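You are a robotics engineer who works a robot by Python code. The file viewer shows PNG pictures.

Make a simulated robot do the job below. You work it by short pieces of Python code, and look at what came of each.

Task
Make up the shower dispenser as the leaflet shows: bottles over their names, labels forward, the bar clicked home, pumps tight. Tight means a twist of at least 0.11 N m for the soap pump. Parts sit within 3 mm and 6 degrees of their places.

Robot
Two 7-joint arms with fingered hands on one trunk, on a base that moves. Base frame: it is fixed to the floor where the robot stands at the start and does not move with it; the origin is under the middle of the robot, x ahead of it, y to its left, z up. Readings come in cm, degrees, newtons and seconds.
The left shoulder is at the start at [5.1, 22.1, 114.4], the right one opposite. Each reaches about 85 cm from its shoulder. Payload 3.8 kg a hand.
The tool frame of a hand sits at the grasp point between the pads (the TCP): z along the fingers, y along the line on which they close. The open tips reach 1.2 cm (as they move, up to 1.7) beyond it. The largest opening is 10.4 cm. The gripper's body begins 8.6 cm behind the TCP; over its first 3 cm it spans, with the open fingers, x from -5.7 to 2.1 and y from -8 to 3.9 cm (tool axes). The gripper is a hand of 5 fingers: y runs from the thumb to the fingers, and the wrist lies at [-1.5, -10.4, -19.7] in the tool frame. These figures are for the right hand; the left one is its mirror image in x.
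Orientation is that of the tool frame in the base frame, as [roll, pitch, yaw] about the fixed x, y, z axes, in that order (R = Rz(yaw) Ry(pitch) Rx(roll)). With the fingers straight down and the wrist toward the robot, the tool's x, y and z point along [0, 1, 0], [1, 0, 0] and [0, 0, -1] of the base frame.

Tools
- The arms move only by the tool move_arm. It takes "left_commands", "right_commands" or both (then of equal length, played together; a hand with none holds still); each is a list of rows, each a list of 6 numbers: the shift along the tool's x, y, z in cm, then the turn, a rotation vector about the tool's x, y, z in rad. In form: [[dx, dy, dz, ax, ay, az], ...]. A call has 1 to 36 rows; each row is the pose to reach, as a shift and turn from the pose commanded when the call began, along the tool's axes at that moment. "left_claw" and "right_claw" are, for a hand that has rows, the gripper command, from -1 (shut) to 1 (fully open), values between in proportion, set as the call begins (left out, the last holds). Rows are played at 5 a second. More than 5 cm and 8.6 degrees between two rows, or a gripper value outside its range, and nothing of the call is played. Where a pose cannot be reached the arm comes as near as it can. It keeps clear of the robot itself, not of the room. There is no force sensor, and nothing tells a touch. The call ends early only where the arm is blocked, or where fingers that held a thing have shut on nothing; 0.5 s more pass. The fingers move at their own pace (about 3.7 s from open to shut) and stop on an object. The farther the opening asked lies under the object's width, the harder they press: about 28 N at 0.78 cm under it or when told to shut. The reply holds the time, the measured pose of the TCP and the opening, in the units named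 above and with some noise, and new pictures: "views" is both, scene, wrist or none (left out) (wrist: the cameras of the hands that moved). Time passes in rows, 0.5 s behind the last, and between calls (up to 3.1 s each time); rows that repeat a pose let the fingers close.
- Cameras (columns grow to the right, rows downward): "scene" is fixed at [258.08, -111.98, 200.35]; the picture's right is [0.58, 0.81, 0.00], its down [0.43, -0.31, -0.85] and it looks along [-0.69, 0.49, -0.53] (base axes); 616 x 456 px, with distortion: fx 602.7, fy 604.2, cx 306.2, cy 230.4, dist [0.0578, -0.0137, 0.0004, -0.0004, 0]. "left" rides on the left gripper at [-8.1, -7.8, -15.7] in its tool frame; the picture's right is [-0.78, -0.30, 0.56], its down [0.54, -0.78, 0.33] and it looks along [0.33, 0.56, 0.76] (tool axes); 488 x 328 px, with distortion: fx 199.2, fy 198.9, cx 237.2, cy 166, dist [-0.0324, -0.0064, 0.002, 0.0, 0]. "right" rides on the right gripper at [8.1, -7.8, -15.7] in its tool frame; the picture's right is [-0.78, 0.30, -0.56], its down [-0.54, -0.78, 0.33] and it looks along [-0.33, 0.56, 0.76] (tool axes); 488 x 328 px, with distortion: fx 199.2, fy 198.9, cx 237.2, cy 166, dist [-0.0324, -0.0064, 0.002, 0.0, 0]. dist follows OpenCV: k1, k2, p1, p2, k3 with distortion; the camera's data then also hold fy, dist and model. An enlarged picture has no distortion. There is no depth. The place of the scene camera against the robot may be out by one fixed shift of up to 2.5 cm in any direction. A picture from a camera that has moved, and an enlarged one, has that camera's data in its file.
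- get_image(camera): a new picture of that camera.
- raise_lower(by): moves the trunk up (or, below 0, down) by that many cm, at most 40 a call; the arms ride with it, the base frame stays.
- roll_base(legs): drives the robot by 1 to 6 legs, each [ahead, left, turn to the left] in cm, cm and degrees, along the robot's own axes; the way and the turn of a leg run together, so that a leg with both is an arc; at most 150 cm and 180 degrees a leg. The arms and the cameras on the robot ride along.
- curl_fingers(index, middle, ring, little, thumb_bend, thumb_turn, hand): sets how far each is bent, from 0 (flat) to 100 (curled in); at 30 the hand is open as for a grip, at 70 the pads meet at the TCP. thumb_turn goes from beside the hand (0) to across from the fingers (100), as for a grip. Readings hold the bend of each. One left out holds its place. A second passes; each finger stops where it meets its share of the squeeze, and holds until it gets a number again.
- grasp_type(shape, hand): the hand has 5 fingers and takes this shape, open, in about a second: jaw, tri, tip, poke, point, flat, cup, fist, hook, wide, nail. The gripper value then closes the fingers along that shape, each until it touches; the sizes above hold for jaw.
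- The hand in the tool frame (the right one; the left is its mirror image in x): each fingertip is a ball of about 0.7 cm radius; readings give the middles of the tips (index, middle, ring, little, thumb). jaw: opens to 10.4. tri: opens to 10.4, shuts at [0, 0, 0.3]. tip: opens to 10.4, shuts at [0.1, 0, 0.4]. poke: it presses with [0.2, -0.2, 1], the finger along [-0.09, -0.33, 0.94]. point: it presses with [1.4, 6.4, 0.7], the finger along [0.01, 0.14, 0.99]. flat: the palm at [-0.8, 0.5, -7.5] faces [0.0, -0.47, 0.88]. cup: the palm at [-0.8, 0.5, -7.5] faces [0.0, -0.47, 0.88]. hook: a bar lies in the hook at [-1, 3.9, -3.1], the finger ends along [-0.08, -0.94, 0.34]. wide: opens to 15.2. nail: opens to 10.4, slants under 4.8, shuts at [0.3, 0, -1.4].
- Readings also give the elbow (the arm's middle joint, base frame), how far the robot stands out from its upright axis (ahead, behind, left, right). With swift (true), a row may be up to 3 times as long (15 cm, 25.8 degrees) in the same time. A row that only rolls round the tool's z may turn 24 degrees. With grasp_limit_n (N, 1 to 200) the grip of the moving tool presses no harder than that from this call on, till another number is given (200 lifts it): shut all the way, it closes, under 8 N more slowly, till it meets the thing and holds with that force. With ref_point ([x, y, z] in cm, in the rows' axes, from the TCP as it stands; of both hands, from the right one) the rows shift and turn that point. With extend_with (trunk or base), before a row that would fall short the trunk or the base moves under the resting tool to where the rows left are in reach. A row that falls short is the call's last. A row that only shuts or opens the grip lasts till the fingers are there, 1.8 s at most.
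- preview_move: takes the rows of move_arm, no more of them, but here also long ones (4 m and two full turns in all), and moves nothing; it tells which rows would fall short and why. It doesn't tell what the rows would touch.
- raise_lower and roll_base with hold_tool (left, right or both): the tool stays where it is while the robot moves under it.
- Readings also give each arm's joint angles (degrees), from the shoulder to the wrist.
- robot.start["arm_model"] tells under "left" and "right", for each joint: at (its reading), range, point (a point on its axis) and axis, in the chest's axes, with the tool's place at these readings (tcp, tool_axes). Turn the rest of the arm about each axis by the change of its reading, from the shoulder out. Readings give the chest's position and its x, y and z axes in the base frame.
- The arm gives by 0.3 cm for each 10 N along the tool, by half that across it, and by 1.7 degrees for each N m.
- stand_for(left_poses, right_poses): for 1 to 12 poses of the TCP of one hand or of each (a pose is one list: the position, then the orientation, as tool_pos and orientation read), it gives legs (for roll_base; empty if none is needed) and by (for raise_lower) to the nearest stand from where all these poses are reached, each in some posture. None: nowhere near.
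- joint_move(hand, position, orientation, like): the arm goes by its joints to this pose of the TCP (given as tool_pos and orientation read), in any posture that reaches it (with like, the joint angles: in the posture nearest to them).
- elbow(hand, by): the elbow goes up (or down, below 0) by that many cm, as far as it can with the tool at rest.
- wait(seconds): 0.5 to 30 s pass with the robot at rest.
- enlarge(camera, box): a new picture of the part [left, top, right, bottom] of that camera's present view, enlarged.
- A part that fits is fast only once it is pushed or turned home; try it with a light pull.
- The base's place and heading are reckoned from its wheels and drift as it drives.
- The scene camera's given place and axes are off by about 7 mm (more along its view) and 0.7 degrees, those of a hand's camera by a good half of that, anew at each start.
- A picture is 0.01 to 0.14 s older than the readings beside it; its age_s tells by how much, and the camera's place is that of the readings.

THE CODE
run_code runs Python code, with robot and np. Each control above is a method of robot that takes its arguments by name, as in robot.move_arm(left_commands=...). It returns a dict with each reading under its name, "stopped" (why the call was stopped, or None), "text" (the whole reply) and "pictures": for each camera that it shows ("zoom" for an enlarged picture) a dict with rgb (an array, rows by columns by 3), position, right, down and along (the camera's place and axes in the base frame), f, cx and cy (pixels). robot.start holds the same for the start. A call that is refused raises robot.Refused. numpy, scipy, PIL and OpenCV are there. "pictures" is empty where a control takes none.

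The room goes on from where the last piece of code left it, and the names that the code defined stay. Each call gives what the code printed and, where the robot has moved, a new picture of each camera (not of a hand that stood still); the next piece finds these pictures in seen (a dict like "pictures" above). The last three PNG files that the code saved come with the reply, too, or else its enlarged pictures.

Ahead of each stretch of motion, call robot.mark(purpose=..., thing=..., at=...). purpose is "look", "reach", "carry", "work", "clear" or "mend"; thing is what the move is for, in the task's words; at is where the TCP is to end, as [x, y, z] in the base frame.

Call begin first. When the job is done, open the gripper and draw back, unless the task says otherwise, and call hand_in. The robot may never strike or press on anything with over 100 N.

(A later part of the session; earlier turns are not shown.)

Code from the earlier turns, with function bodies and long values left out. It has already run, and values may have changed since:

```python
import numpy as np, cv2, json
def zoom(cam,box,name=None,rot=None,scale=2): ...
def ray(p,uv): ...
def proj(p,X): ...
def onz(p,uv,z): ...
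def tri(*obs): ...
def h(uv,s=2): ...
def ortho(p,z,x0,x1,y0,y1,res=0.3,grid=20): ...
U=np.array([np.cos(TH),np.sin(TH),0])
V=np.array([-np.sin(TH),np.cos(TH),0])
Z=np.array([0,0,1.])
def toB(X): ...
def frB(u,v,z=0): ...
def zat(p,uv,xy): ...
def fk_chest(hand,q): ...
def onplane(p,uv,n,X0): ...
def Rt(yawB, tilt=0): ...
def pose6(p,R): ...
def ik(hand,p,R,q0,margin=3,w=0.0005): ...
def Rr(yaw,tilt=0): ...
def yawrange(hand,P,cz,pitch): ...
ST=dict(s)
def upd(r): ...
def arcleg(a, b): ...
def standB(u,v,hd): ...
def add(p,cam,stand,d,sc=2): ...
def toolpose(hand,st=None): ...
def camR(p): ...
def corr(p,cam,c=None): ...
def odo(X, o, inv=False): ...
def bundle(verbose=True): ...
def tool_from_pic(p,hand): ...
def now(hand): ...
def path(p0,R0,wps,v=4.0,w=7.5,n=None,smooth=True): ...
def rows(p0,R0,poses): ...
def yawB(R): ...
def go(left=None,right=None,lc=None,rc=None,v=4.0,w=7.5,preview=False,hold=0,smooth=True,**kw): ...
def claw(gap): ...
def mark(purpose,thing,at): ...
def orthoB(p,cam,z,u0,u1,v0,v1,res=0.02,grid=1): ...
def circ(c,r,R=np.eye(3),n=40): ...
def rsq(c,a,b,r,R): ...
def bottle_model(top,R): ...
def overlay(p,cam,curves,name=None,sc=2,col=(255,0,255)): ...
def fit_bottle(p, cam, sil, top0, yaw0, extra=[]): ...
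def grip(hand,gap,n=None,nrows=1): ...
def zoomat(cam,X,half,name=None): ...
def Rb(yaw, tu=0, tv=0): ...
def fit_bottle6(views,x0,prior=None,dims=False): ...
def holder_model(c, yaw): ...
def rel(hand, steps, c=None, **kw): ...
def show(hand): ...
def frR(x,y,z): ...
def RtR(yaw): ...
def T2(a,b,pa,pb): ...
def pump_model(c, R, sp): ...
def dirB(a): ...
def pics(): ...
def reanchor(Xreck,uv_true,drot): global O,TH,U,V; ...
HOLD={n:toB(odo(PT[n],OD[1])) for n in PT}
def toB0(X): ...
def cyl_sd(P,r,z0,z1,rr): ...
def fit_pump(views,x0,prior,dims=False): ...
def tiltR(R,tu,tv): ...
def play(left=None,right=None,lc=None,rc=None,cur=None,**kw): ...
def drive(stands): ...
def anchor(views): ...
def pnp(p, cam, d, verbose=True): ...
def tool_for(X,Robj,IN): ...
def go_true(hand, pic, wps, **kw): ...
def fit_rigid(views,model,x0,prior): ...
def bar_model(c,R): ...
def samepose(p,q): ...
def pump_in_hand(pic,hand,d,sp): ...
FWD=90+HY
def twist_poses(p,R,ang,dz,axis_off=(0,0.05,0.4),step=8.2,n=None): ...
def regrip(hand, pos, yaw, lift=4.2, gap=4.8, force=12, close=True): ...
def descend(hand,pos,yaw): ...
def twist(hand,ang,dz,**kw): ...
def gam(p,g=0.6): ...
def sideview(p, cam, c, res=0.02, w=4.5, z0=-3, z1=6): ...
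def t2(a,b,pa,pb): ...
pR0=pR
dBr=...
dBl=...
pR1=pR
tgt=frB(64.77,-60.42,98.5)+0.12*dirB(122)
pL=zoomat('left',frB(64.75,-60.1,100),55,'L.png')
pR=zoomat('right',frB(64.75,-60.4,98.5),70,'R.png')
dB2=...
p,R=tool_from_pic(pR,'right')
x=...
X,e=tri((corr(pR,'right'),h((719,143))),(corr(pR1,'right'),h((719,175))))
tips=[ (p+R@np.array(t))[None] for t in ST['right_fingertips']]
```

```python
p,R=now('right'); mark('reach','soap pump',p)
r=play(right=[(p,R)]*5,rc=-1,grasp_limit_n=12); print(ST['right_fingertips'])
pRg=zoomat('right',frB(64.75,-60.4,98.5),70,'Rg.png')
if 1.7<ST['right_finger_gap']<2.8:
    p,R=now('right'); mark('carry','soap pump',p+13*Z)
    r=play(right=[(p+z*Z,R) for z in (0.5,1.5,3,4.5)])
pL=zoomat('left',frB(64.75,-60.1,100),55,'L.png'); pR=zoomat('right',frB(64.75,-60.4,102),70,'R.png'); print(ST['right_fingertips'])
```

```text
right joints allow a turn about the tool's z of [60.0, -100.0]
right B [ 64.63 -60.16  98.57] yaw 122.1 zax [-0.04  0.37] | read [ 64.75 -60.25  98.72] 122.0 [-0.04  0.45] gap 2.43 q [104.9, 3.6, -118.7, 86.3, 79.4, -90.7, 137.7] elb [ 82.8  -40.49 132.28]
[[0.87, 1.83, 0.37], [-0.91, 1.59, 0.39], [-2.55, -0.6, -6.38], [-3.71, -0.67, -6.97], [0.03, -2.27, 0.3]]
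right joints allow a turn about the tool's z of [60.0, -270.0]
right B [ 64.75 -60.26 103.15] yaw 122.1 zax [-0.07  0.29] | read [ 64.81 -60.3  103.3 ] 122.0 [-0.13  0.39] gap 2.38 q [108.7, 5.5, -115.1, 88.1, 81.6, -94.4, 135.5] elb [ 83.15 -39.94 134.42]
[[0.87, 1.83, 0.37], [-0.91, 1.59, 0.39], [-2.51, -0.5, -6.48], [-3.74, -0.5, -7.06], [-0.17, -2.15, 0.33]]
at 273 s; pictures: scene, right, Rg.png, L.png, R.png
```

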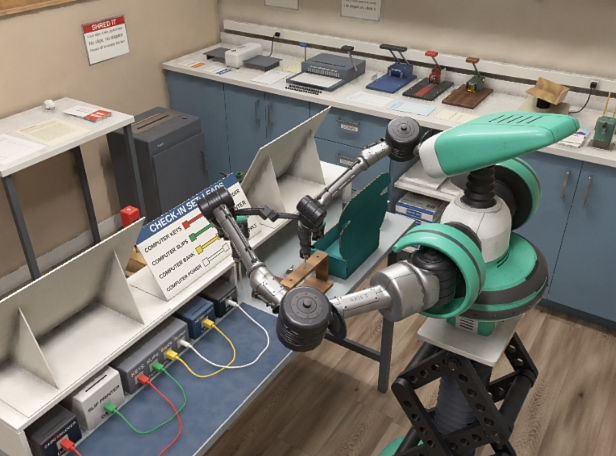

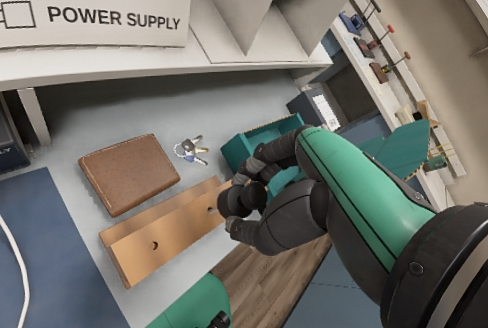

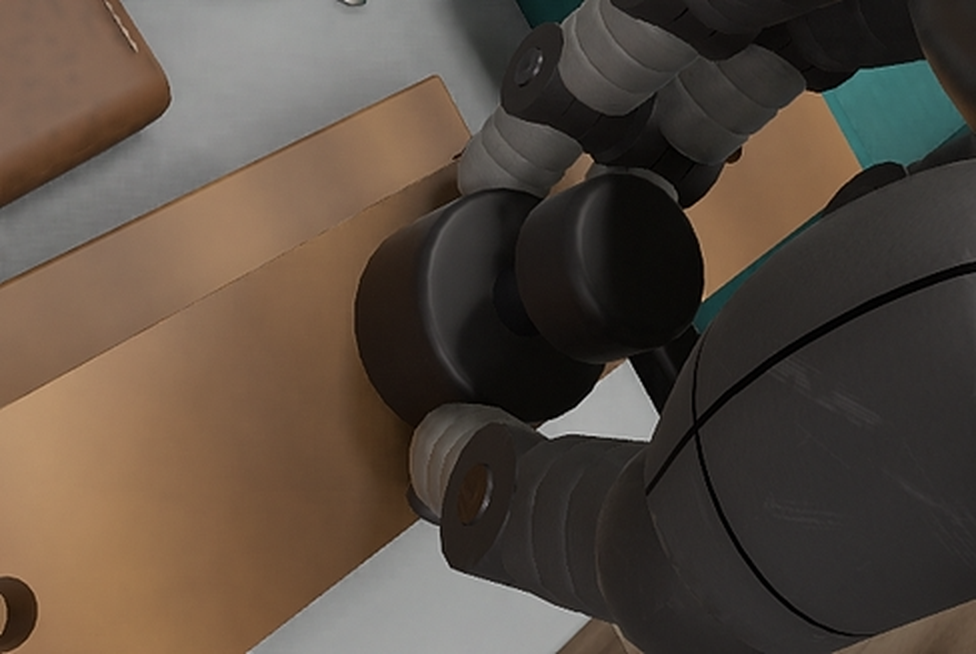

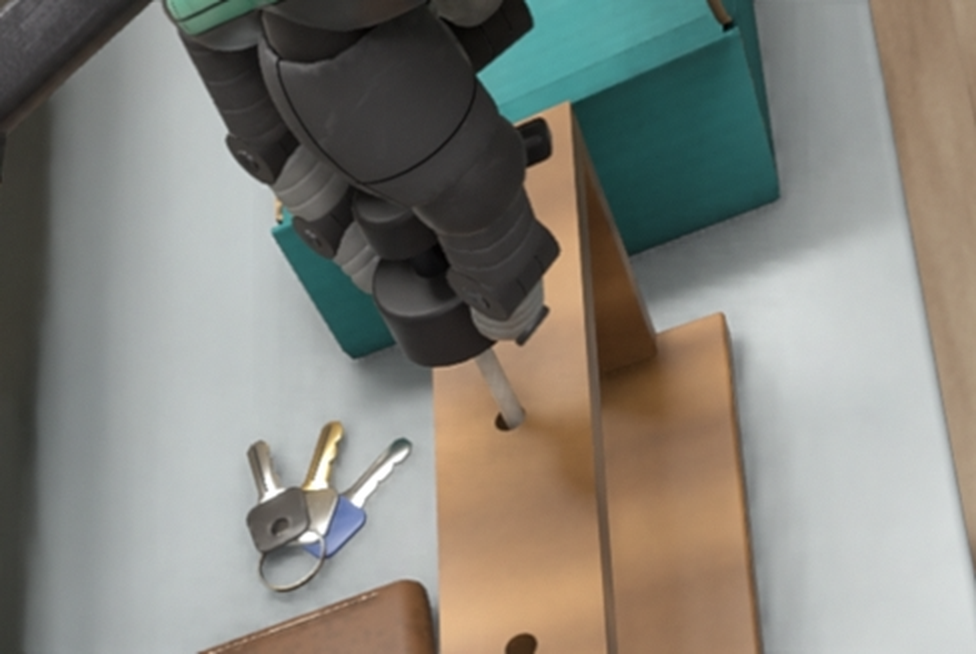

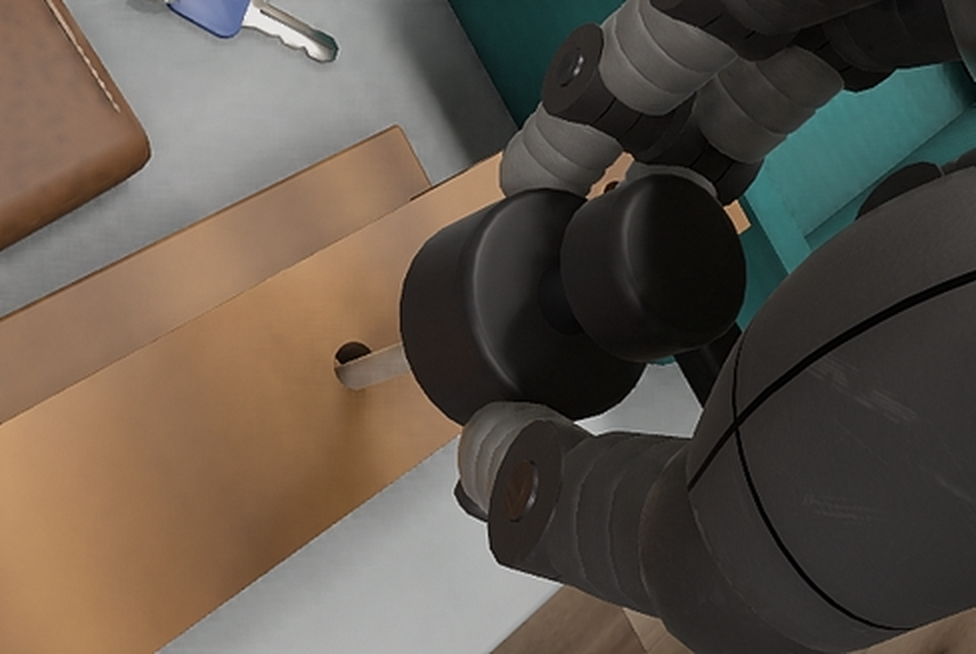

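```python
p,R=now('right'); mark('carry','soap pump',frR(50,-22,129))
r=play(right=[(p+z*Z-U*(0.1+0.03*z),R) for z in (1.0,3,5.5,8)])
pL=zoomat('left',frB(64.75,-60.1,100),65,'L.png')
if not r['stopped']:
    wl=[(frR(50,24,122),RtR(-63)),(frR(50,9,129),RtR(-63))]; wr=[(frB(63.5,-58,121),Rt(122)),(frR(50,-22,129),RtR(-55))]
    pv=go(left=wl,right=wr,preview=True)
    if 'every row' in pv['text']: go(left=wl,right=wr)
print(ST['stands out'])
pR=zoom('right',[170,135,310,229],'R.png')
```

```text
right joints allow a turn about the tool's z of [80.0, -230.0]
right B [ 64.35 -60.41 111.21] yaw 122.1 zax [-0.03  0.26] | read [ 64.44 -60.41 111.35] 122.0 [-0.04  0.45] gap 2.5 q [116.1, 7.0, -110.0, 87.0, 86.8, -99.9, 129.6] elb [ 84.62 -39.24 138.02]
9 every row is in reach
left fingertips at the last pose, as now bent (base frame): [[128.0, -34.1, 128.7], [126.5, -35.3, 128.8], [126.7, -37.9, 135.7], [126.0, -38.9, 136.2], [129.8, -37.6, 128.9]]
right fingertips at the last pose, as now bent (base frame): [[118.6, -5.3, 128.6], [119.9, -4.1, 128.6], [122.5, -4.1, 135.5], [123.3, -3.3, 136.1], [122.3, -7.3, 128.7]]
left joints allow a turn about the tool's z of [60.0, -160.0]
right joints allow a turn about the tool's z of [60.0, -180.0]
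left B [ 62.66 -70.01 129.1 ] yaw 115.0 zax [0.   0.38] | read [ 62.56 -70.24 129.18] 115.0 [-0.04  0.31] gap 2.08 q [102.5, 39.4, -67.7, 85.0, 105.1, -83.0, -12.4] elb [  85.76 -100.56  132.8 ]
right B [ 63.71 -39.43 128.83] yaw 122.8 zax [-0.11 -0.04] | read [ 63.89 -39.39 128.86] 122.8 [-0.03 -0.14] gap 2.32 q [137.0, 38.3, -111.7, 94.4, 87.9, -104.4, 99.8] elb [ 93.92 -24.35 143.53]
[56.7, 35.7, 46.2, 45.6]
at 277 s; pictures: scene, right, left, L.png, R.png
```

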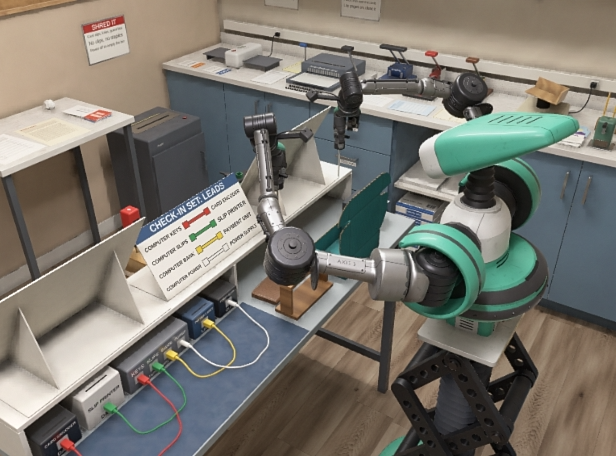

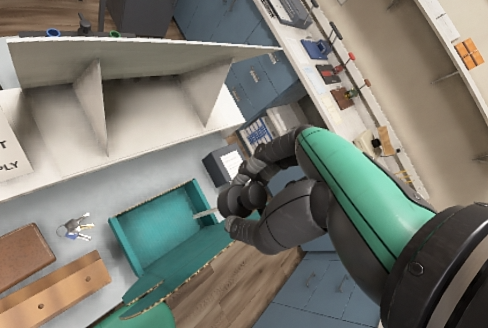

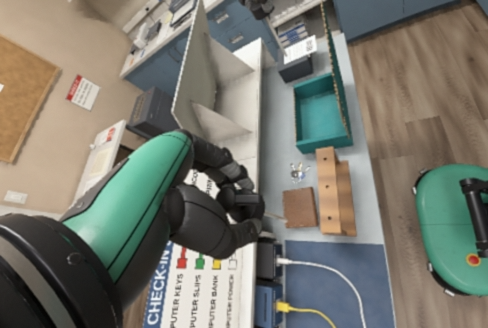

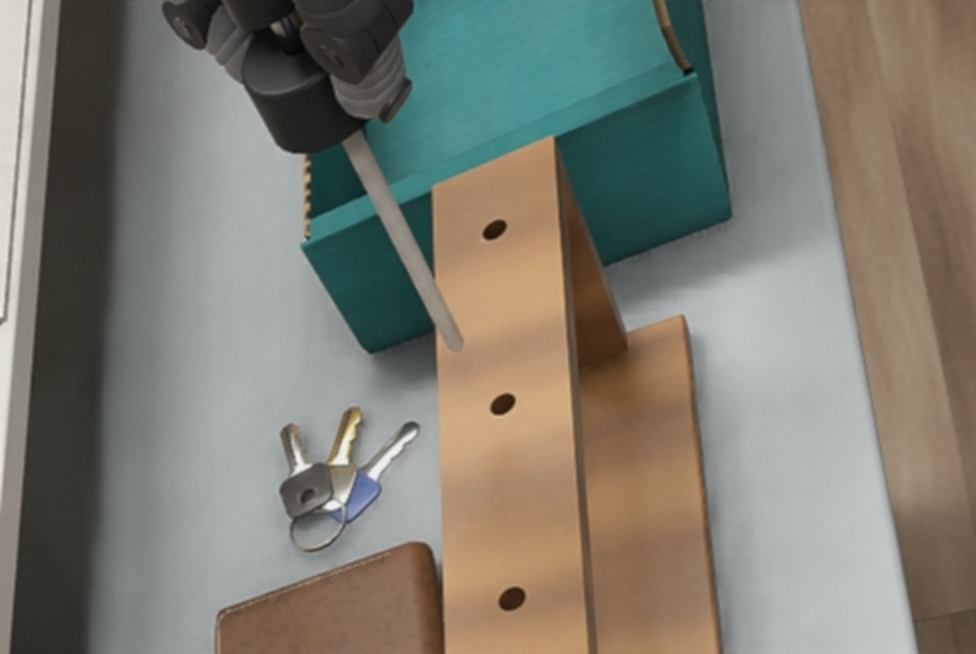

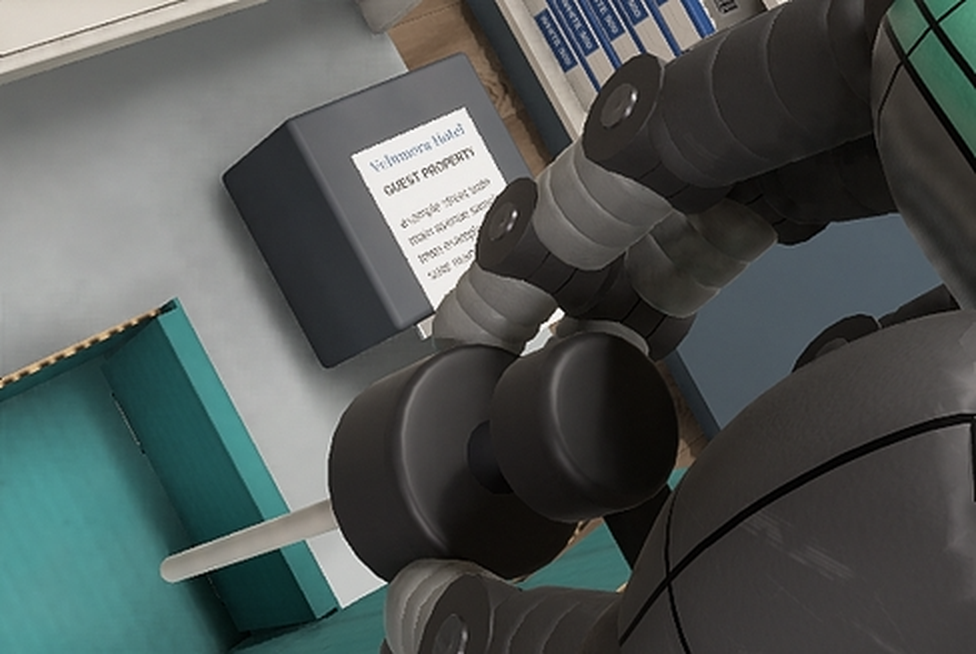

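```python
reanchor(frB(65,-53.4),(65,-53.4),-1.0)
mark('carry','soap pump',frB(15.73,-41.52,115))
r=drive([(113,42,180),(-33,42,180)])
```

```text
robot in bench frame [112.96 -62.47] -181.20723506452055
[[   1.06 -104.46    1.21]
 [ 146.     -0.      0.  ]]
at [-33.43  39.28] -180.00723506452056 [56.7, 37.2, 46.2, 45.6] 294.5 2.08 2.43
at 295 s; pictures: scene, right, left
```

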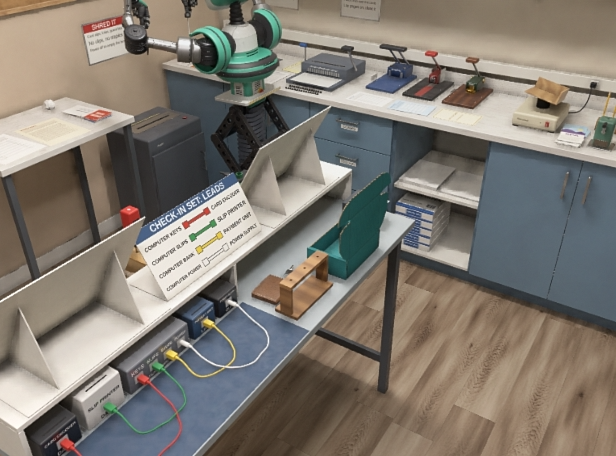

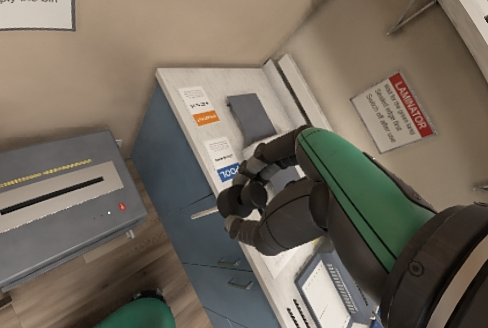

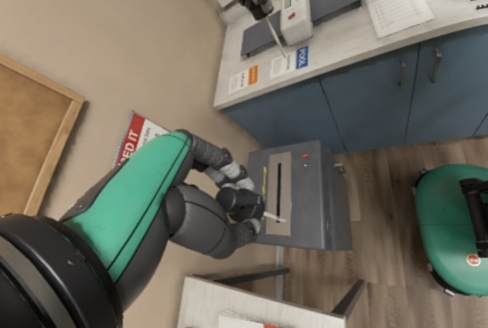

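```python
q=corr(seen['left'],'left'); q2=corr(seen['right'],'right')
print('table leg',toB(onz(q,(364,282),0)),'shredder',toB(onz(q,(352,250),2)),toB(onz(q,(346,170),2)))
a=toB(onz(q,(215,107),90)); b=toB(onz(q,(485,15),90)); print(a,b,np.degrees(np.arctan2(*(b-a)[[1,0]])))
a=toB(onz(q2,(157,70),90)); b=toB(onz(q2,(283,325),90)); print(a,b,np.degrees(np.arctan2(*(b-a)[[1,0]])))
X,e=tri((q,(214,106)),(q2,(157,68))); print(toB(X),e)
```

```text
table leg [-83.12  10.84   0.  ] shredder [-87.54  27.51   2.  ] [-85.95  77.89   2.  ]
[-128.42   84.97   90.  ] [-39.1   83.96  90.  ] -0.6500382672662647
[-129.15   85.29   90.  ] [-38.09  82.52  90.  ] -1.7415739761801146
[-129.28   85.5    90.32] [0.35, 0.35]
at 295 s; pictures: none, as the robot has not moved
```

```python
mark('carry','soap pump',frB(15.73,-41.52,115))
r=drive([(-34,29,-0.6,1)])
```

```text
[[ 16.1   -0.8  179.41]]
at [-34.26  29.29] -1.60723506452055 [56.6, 38.8, 46.2, 45.6] 302.3 2.03 2.42
at 302 s; pictures: scene, right, left
```

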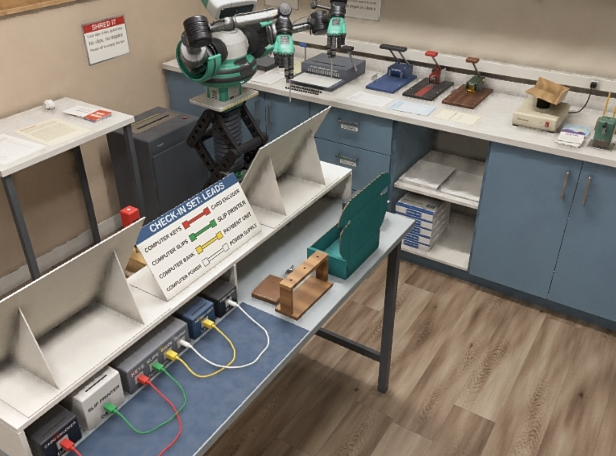

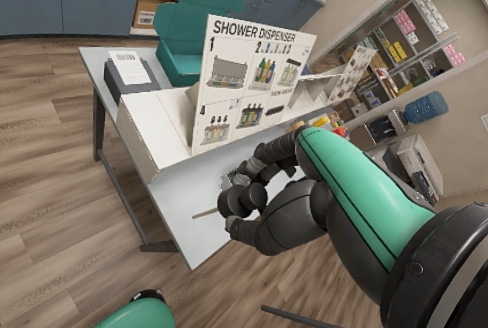

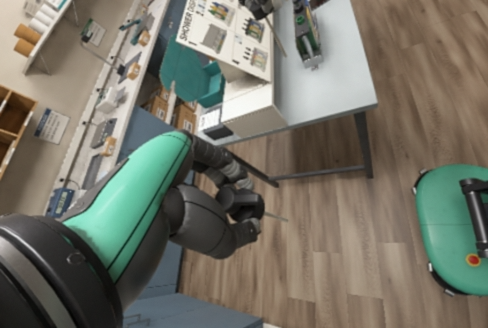

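```python
q=corr(seen['left'],'left'); q2=corr(seen['right'],'right')
c1=onz(q,(377,104),86.2); c2=onz(q2,(192,269),86.2); print(toB(c1),toB(c2),toB(onz(q2,(79,47),86.2)),toB(onz(q,(350,2),86.2)),toB(onz(q,(314,68),86.4)),HOLD['rivL'])
zoom('right',[170,5,380,160],'R.png');
```

```text
[ 0.24  1.13 86.2 ] [ 0.23  0.41 86.2 ] [73.67 -0.54 86.2 ] [ -0.32 -47.91  86.2 ] [ 15.98 -21.23  86.4 ] [ 16.1  -21.51  86.61]
at 302 s; pictures: R.png
```

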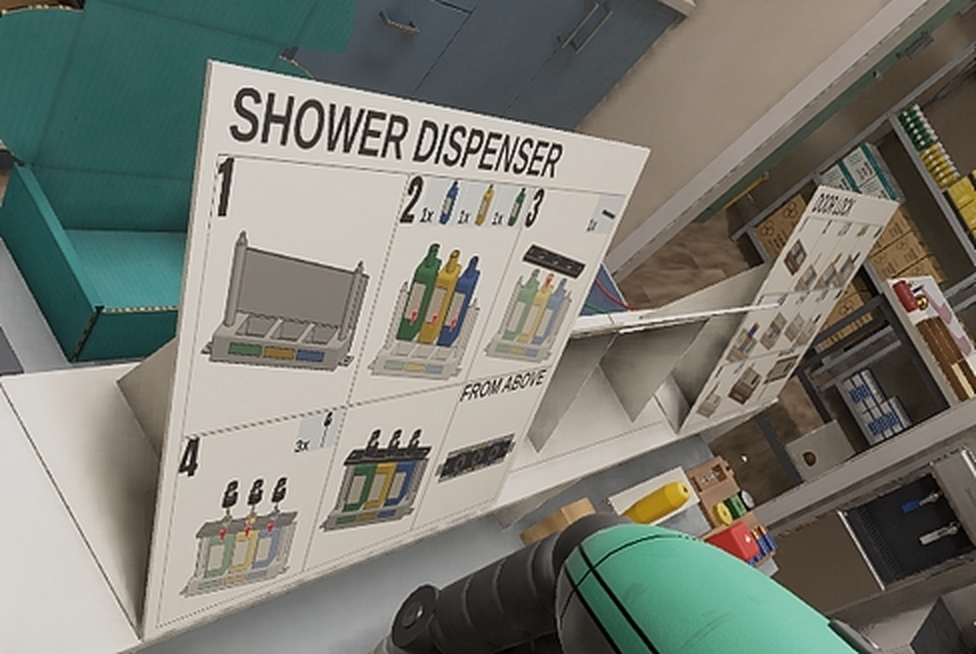

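```python
reanchor((c1+c2)/2,(0.1,0.3),-0.7)
mark('carry','soap pump',frB(15.73,-41.52,115))
r=drive([(-31.5,-34,0)])
pL=zoomat('left',frB(15.84,-35.13,96),85,'L.png'); pR=zoomat('right',frB(15.84,-35.13,96),110,'R.png')
```

```text
robot in bench frame [-34.74  28.4 ] -0.9072350645205489
[[  3.74 -62.37   0.91]]
at [-30.96 -34.48] -0.20723506452054963 [56.7, 38.8, 46.1, 45.7] 306.7 2.02 2.42
at 307 s; pictures: scene, right, left, L.png, R.png
```

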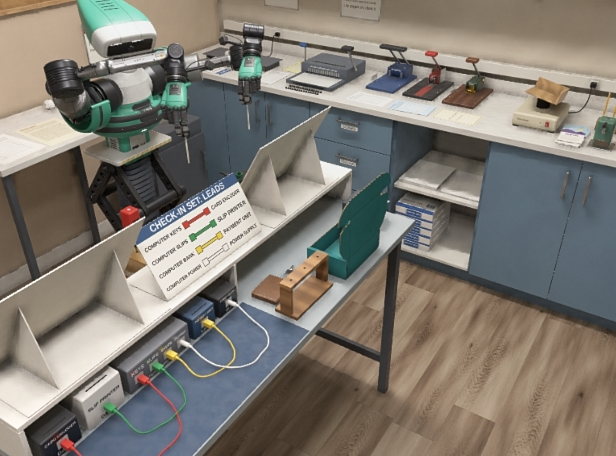

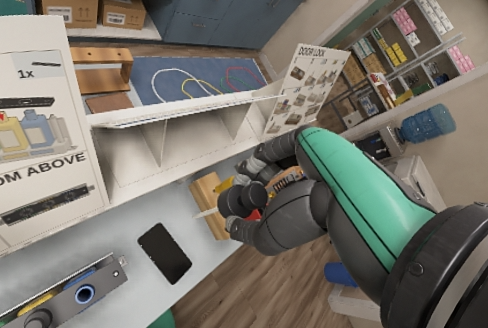

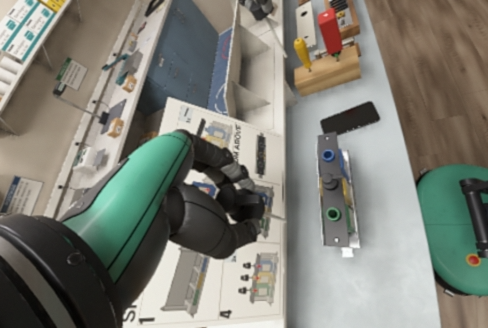

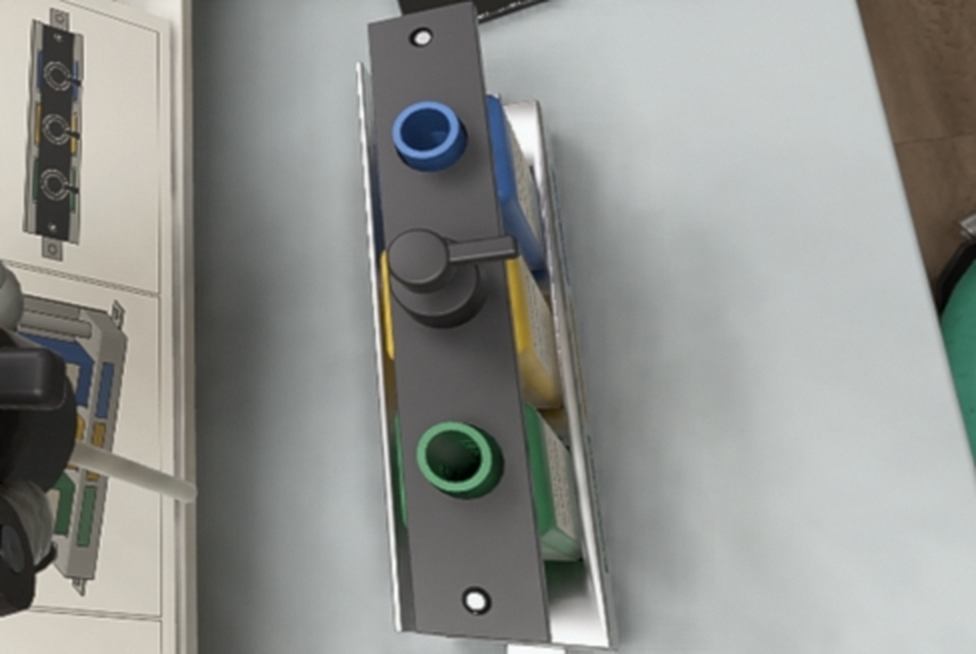

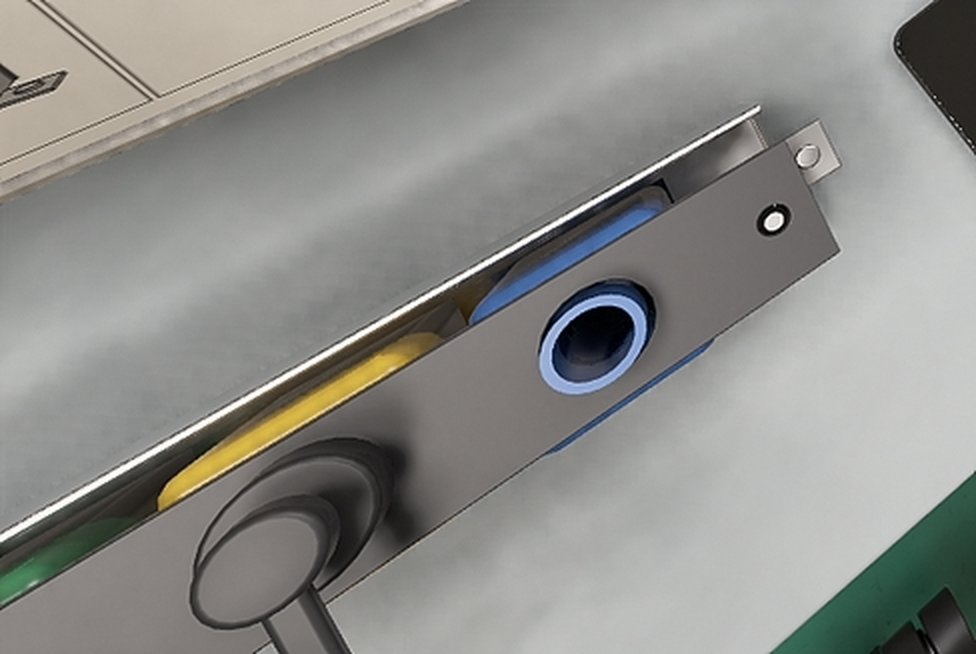

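```python
print({k:HOLD[k] for k in ('pinL','pinR','rivL','rivR','backL','backR','gIn','yIn','bIn')})
HOLD['gN']=np.array([15.95,-28.74,101.66]); HOLD['bN']=np.array([15.73,-41.52,101.66])
dL=dict(pinL=(476,601),pinR=(422,37),backL=(398,630),backR=(359,63)); dR=dict(pinR=(772,221),backR=(759,107),rivR=(808,155))
anchor([(pL,'left',dL),(pR,'right',dR)])
qL=pnp(pL,'left',dL); qR=pnp(pR,'right',dR)
print('blue',t2((593,344),(427,129),qR,qL),toB(onz(corr(qL,'left'),h((427,129)),101.66)),toB(onz(corr(qR,'right'),h((593,344)),101.66)))
print('green',toB(onz(corr(qL,'left'),h((454,457)),101.66)))
print('head',t2((258,570),(417,256),qR,qL),toB(onz(corr(qL,'left'),h((417,256)),104.35)),toB(onz(corr(qR,'right'),h((258,570)),104.35)))
pRi=zoom('right',[180,150,300,231],'R.png'); pLi=zoom('left',[190,160,310,241],'L.png')
```

```text
{'pinL': array([ 16.04, -23.9 , 100.2 ]), 'pinR': array([ 15.64, -46.35, 100.12]), 'rivL': array([ 16.1 , -21.51,  86.61]), 'rivR': array([ 15.58, -48.75,  86.61]), 'backL': array([ 19.44, -22.83,  96.96]), 'backR': array([ 18.99, -47.52,  96.89]), 'gIn': array([ 16.02, -28.67, 101.64]), 'yIn': array([ 15.86, -35.16, 101.66]), 'bIn': array([ 15.71, -41.45, 101.66])}
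left [ 0.06 -0.14]
right [ 0.2  -0.21]
rot 0.9212266582034531
robot in bench frame [-30.97 -33.54] -1.128461722724003
pnp left shift [-0.07  0.01  0.03] [-0.02 -0.13 -0.13] rms 0.019577269991388497 tcp [ 19.2  -25.48 129.14] -64.38433304902324
pnp right shift [0.11 0.03 0.03] [-0.02  0.11  0.05] rms 0.015104019841569952 tcp [ 18.5  -56.49 128.71] -56.624180309283766
blue (array([ 15.66, -41.46, 101.6 ]), [0.01, 0.01]) [ 15.64 -41.44 101.66] [ 15.68 -41.46 101.66]
green [ 15.99 -28.64 101.66]
head (array([ 15.96, -35.28, 104.63]), [0.02, 0.02]) [ 16.03 -35.36 104.35] [ 15.91 -35.22 104.35]
at 307 s; pictures: R.png, L.png
```

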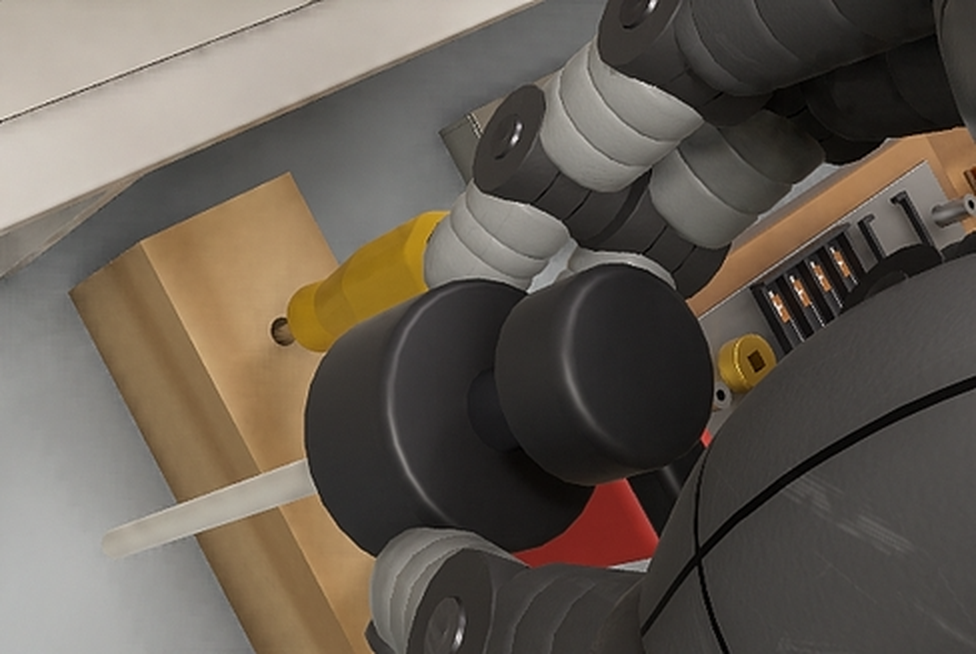

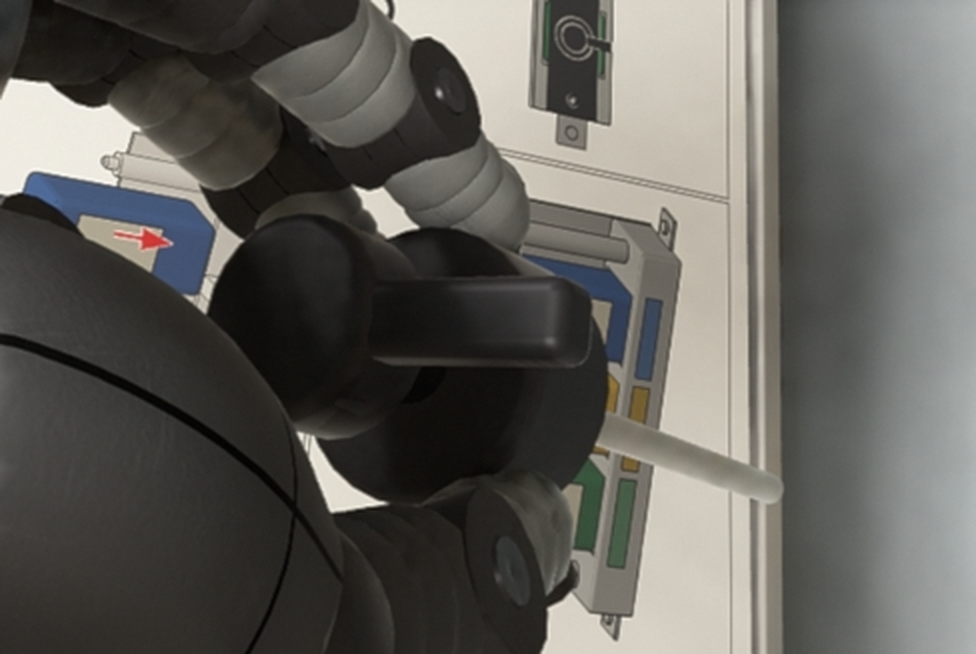

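```python
def pump_in_hand2(pic,hand,d,edge):
    p,R=tool_from_pic(pic,hand)
    xq,f=fit_pump([(pic,hand,d)],[*toB(p+1.45*R[:,2]),R[:,2]@U*57.3,R[:,2]@V*57.3],[1,1,.3,10,10]); c=frB(*xq[:3]); z=Rb(0,*xq[3:5])[:,2]
    top=c-3.7*z; a,b=[onplane(corr(pic,hand),h(e),z,top) for e in edge]; sx=(b-a)/np.linalg.norm(b-a)
    Rp=np.array([sx,np.cross(z,sx),z]).T
    IN=(R.T@(c-p),R.T@Rp); print(xq,'rms',np.sqrt(np.mean(f**2)),'in hand',IN[0],IN[1][:,2]*57.3,'spout dir',np.degrees(np.arctan2(sx@V,sx@U)))
    return IN
INR=pump_in_hand2(pRi,'right',dict(c=[(304,432),(325,358),(330,510),(370,555),(480,280),(400,305),(565,528)],h=[(715,378),(622,264),(688,300),(592,485),(675,458),(530,294)],end=[(112,545)],t=[(250,477),(262,509)]),[(627,478),(660,540)])
INL=pump_in_hand2(pLi,'left',dict(c=[(445,227),(490,243),(608,385),(592,450),(400,503),(345,476)],h=[(209,310),(240,245),(305,214),(335,439),(375,425)],end=[(771,489)],t=[(660,431),(650,460)]),[(400,364),(550,366)])
print(FWD, Rt(FWD)[:,0]@U, Rt(FWD)[:,0]@V)
NB=frB(15.67,-41.45,101.66); NG=frB(15.99,-28.66,101.66)
tr=tool_for(NB+(9.65+1.3)*Z,Rt(FWD),INR); print(toB(tr[0]),yawB(tr[1]))
wl=[(frB(9,-13,116),Rt(-62))]
go(left=wl,right=[tr],preview=True);
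```

```text
[ 18.32 -56.61 127.34   0.17   0.78] rms 0.025112368215803406 in hand [-0.11  0.04  1.34] [ 0.43 -0.52 57.3 ] spout dir 179.0493388329567
[ 19.32 -25.51 127.71   0.88   0.4 ] rms 0.02500243180684484 in hand [0.04 0.02 1.41] [ 1.12 -0.25 57.29] spout dir 176.83553915130932
89.0 -0.9998476951563914 0.01745240643728332
[ 15.74 -41.34 113.95] -56.72469849354006
7 every row is in reach
left fingertips at the last pose, as now bent (base frame): [[60.9, 2.5, 115.6], [62.3, 3.8, 115.7], [62.0, 6.4, 122.6], [62.8, 7.4, 123.1], [59.1, 6.0, 115.8]]
right fingertips at the last pose, as now bent (base frame): [[76.7, -21.5, 113.7], [75.4, -22.6, 113.7], [72.9, -22.5, 120.6], [72.0, -23.3, 121.2], [73.1, -19.5, 113.8]]
at 307 s; pictures: scene
```

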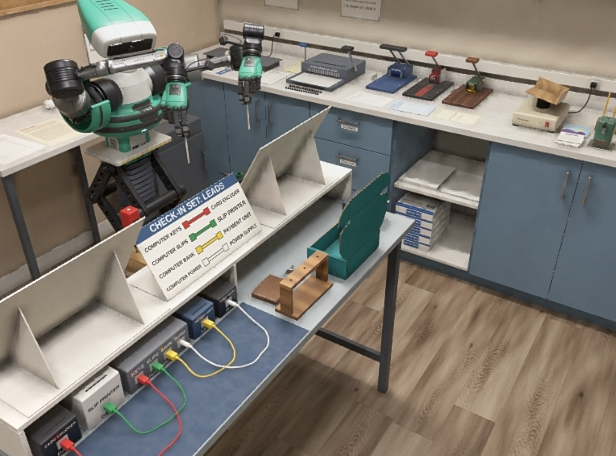

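```python
mark('carry','soap pump',frB(15.7,-41.4,102.2))
wl=[(frB(8,-14,115),Rt(-60))]
go(left=wl,right=[(tr[0]+4*Z-1.0*V,tr[1]),tr]);
pL=zoomat('left',frB(15.84,-35.13,99),95,'L.png'); pR=zoomat('right',frB(15.84,-37,99),110,'R.png')
```

```text
left joints allow a turn about the tool's z of [170.0, -190.0]
right joints allow a turn about the tool's z of [80.0, -270.0]
left B [  8.01 -13.77 115.06] yaw -60.3 zax [-0.02 -0.16] | read [  8.05 -13.94 114.88] -60.2 [ 0. -0.] gap 2.1 q [83.0, 79.8, -66.2, 124.3, 106.4, -67.2, -14.9] elb [-20.04  16.92 127.23]
right B [ 15.73 -41.24 114.03] yaw -56.7 zax [-0.07 -0.67] | read [ 15.63 -41.36 114.21] -56.6 [-0.14 -0.69] gap 2.42 q [123.5, 18.0, -112.7, 99.3, 89.2, -98.8, 128.5] elb [ -4.34 -62.48 140.79]
at 309 s; pictures: scene, right, left, L.png, R.png
```

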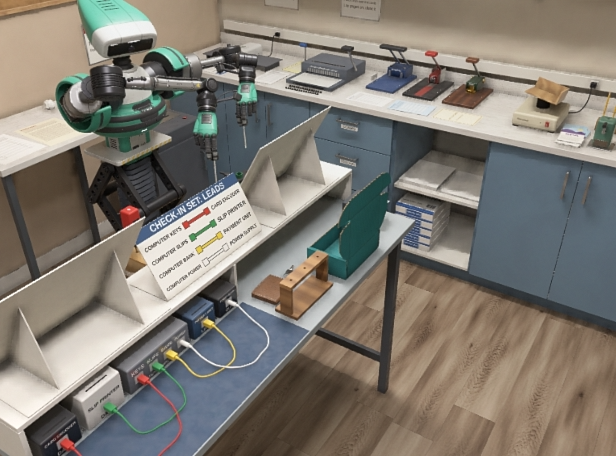

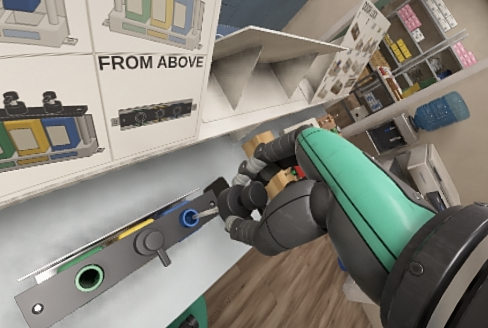

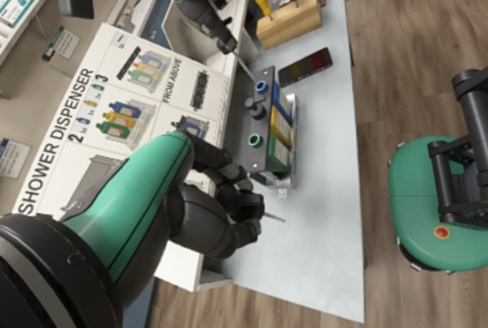

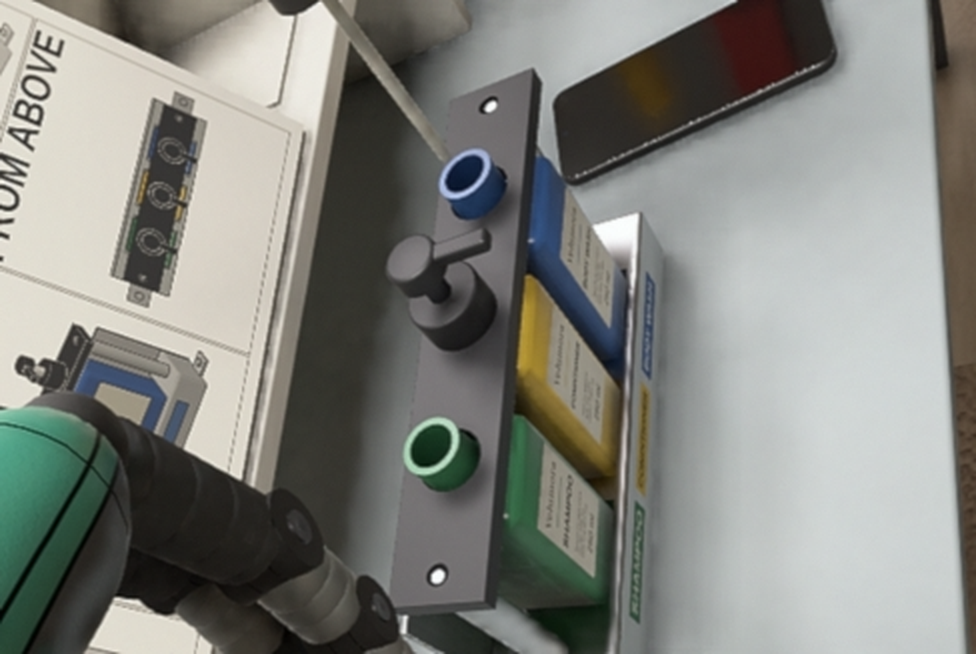

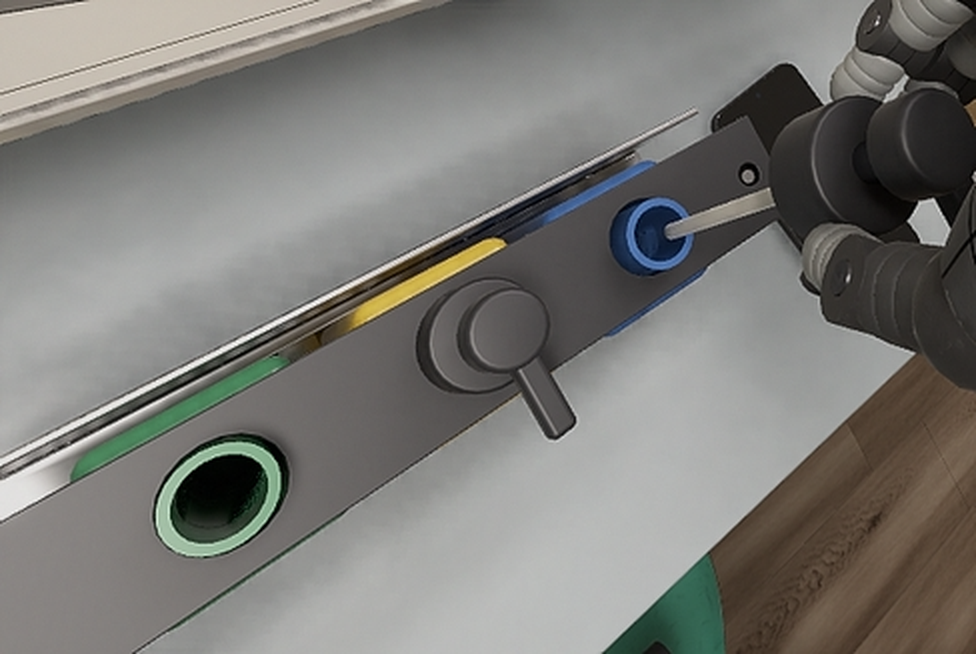

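```python
HOLD['gN']=np.array([15.99,-28.66,101.66]); HOLD['bN']=np.array([15.67,-41.45,101.64]); HOLD['yH']=np.array([15.96,-35.28,104.6])
qL=pnp(pL,'left',dict(pinL=(437,576),pinR=(489,105),gN=(432,446),bN=(466,173)))
qR=pnp(pR,'right',dict(pinR=(748,174),backR=(696,112),gN=(219,499),bN=(658,233)))
print('tube end',t2((671,232),(446,157),qR,qL),'yellow head',t2((509,329),(410,258),qR,qL))
p,R=tool_from_pic(qR,'right'); c=p+R@INR[0]; z=R@INR[1][:,2]; print('collar',toB(c),'end',toB(c+9.65*z))
overlay(qL,'left',pump_model(c,R@INR[1],-U),'o.png');
```

```text
pnp left shift [ 0.02 -0.1  -0.12] [ 0.19  0.18 -0.11] rms 0.03037741005367282 tcp [  8.02 -13.88 114.94] -60.38107212590002
pnp right shift [-0.06  0.1  -0.13] [ 0.12 -0.3  -0.12] rms 0.05243996594906299 tcp [ 15.67 -41.14 113.9 ] -56.870045253664955
tube end (array([ 15.69, -41.14, 103.14]), [0.06, 0.06]) yellow head (array([ 15.95, -35.32, 104.51]), [0.03, 0.03])
collar [ 15.6  -41.25 112.56] end [ 15.66 -41.25 102.91]
at 309 s; pictures: o.png
```

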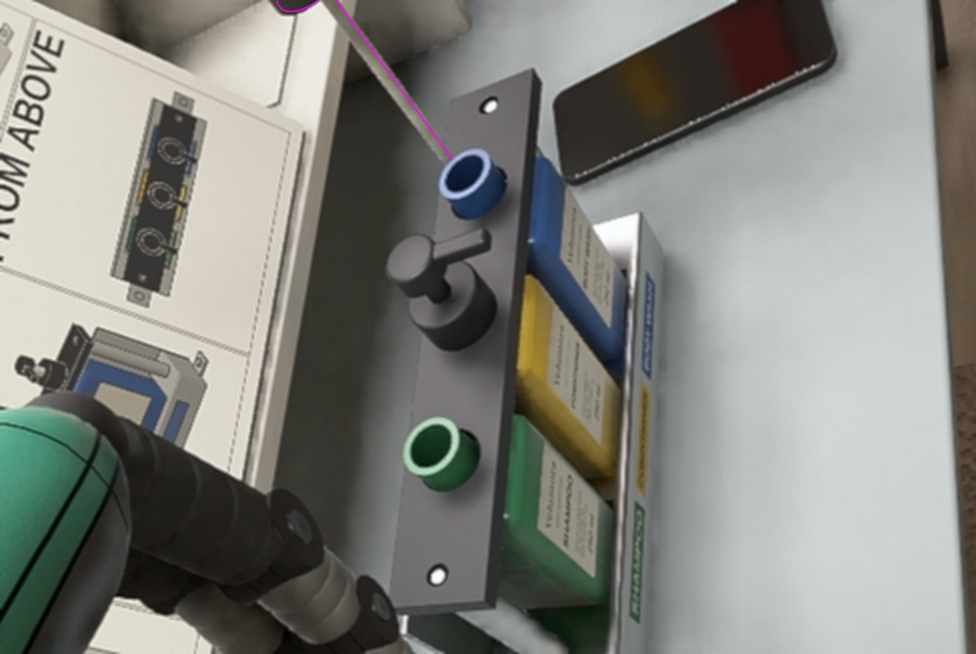

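```python
mark('carry','soap pump',frB(15.7,-41.4,102.2))
rel('right',[(0,-0.25,-0.5),(0,-0.27,-2),(0,-0.27,-4.3),(0,-0.27,-6.8),(0,-0.27,-9),(0,-0.27,-10.3)])
pL=zoomat('left',frB(15.7,-40,102),45,'L.png'); pR=zoomat('right',frB(15.84,-39.5,101.5),85,'R.png')
```

```text
right B [ 15.57 -41.46 103.69] yaw -56.7 zax [-0.04 -0.63] | read [ 15.73 -41.64 103.83] -56.6 [-0.14 -0.69] gap 2.42 q [114.1, 16.0, -119.1, 100.8, 81.2, -91.8, 136.3] elb [ -2.01 -61.61 136.33]
at 311 s; pictures: scene, right, L.png, R.png
```

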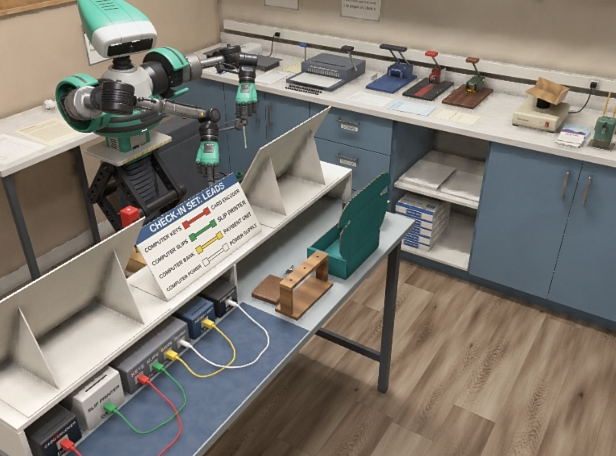

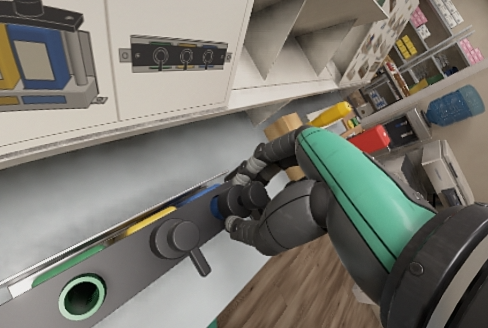

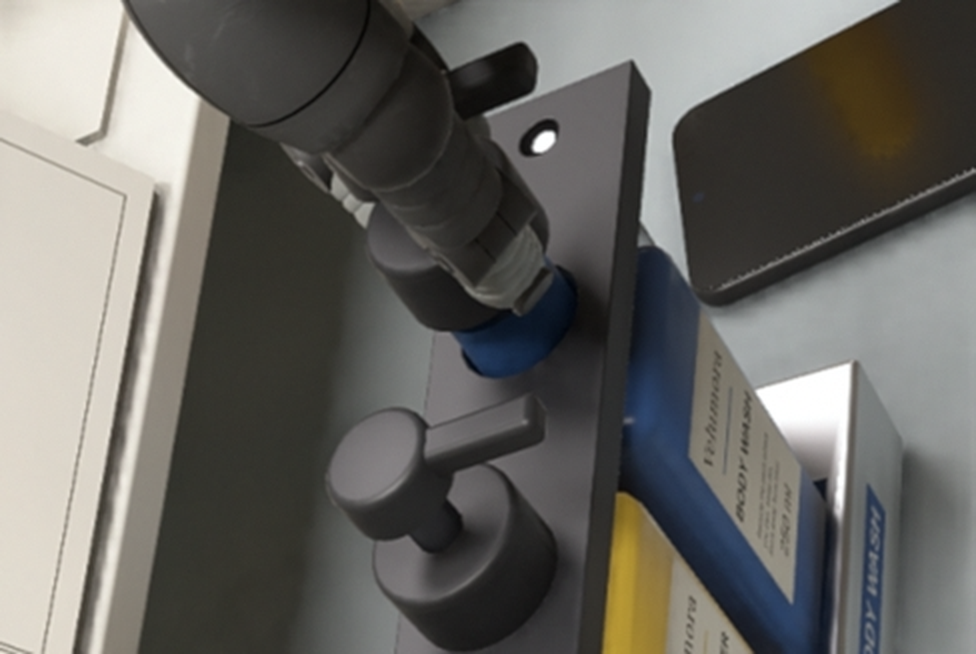

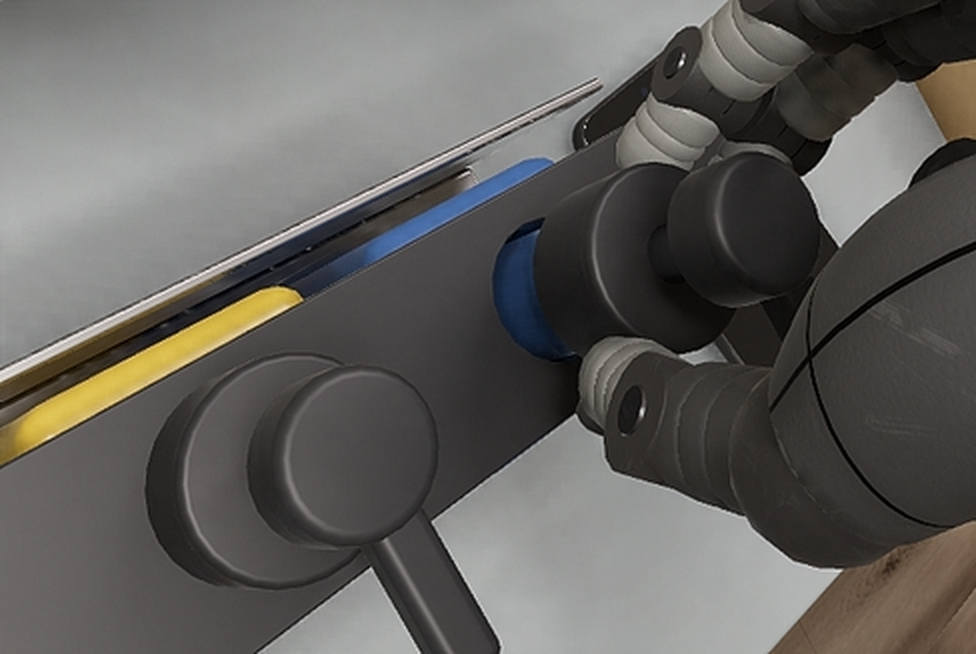

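```python
HOLD['yH']=np.array([15.95,-35.30,104.55])
qL2=pnp(pL,'left',dict(pinR=(542,141),yH=(376,455)))
pRw=zoom('right',[30,140,290,327],'Rw.png')
def neck(N): return [circ(N,1.27,Rt(0)),circ(N-1.53*Z,1.27,Rt(0))]
qR2=pnp(pR,'right',dict(backR=(599,81),yH=(358,454)))
p,R=tool_from_pic(qR2,'right'); c=p+R@INR[0]; print(toB(c))
a=overlay(qL2,'left',neck(NB)+[circ(c,1.65,Rt(0)),circ(c+1.66*Z,1.65,Rt(0))],'oL.png')
b=overlay(qR2,'right',neck(NB)+[circ(c,1.65,Rt(0)),circ(c+1.66*Z,1.65,Rt(0))],'oR.png')
```

```text
pnp left shift [-0.09  0.02 -0.05] [ 0.09  0.09 -0.12] rms 0.006004264273401106 tcp [  7.96 -13.79 115.02] -60.403424804877275
pnp right shift [ 0.13  0.03 -0.12] [ 0.03  0.03 -0.02] rms 0.002506343774407823 tcp [ 15.7  -41.44 103.57] -56.69401686453058
[ 15.63 -41.55 102.23]
at 311 s; pictures: Rw.png, oL.png, oR.png
```

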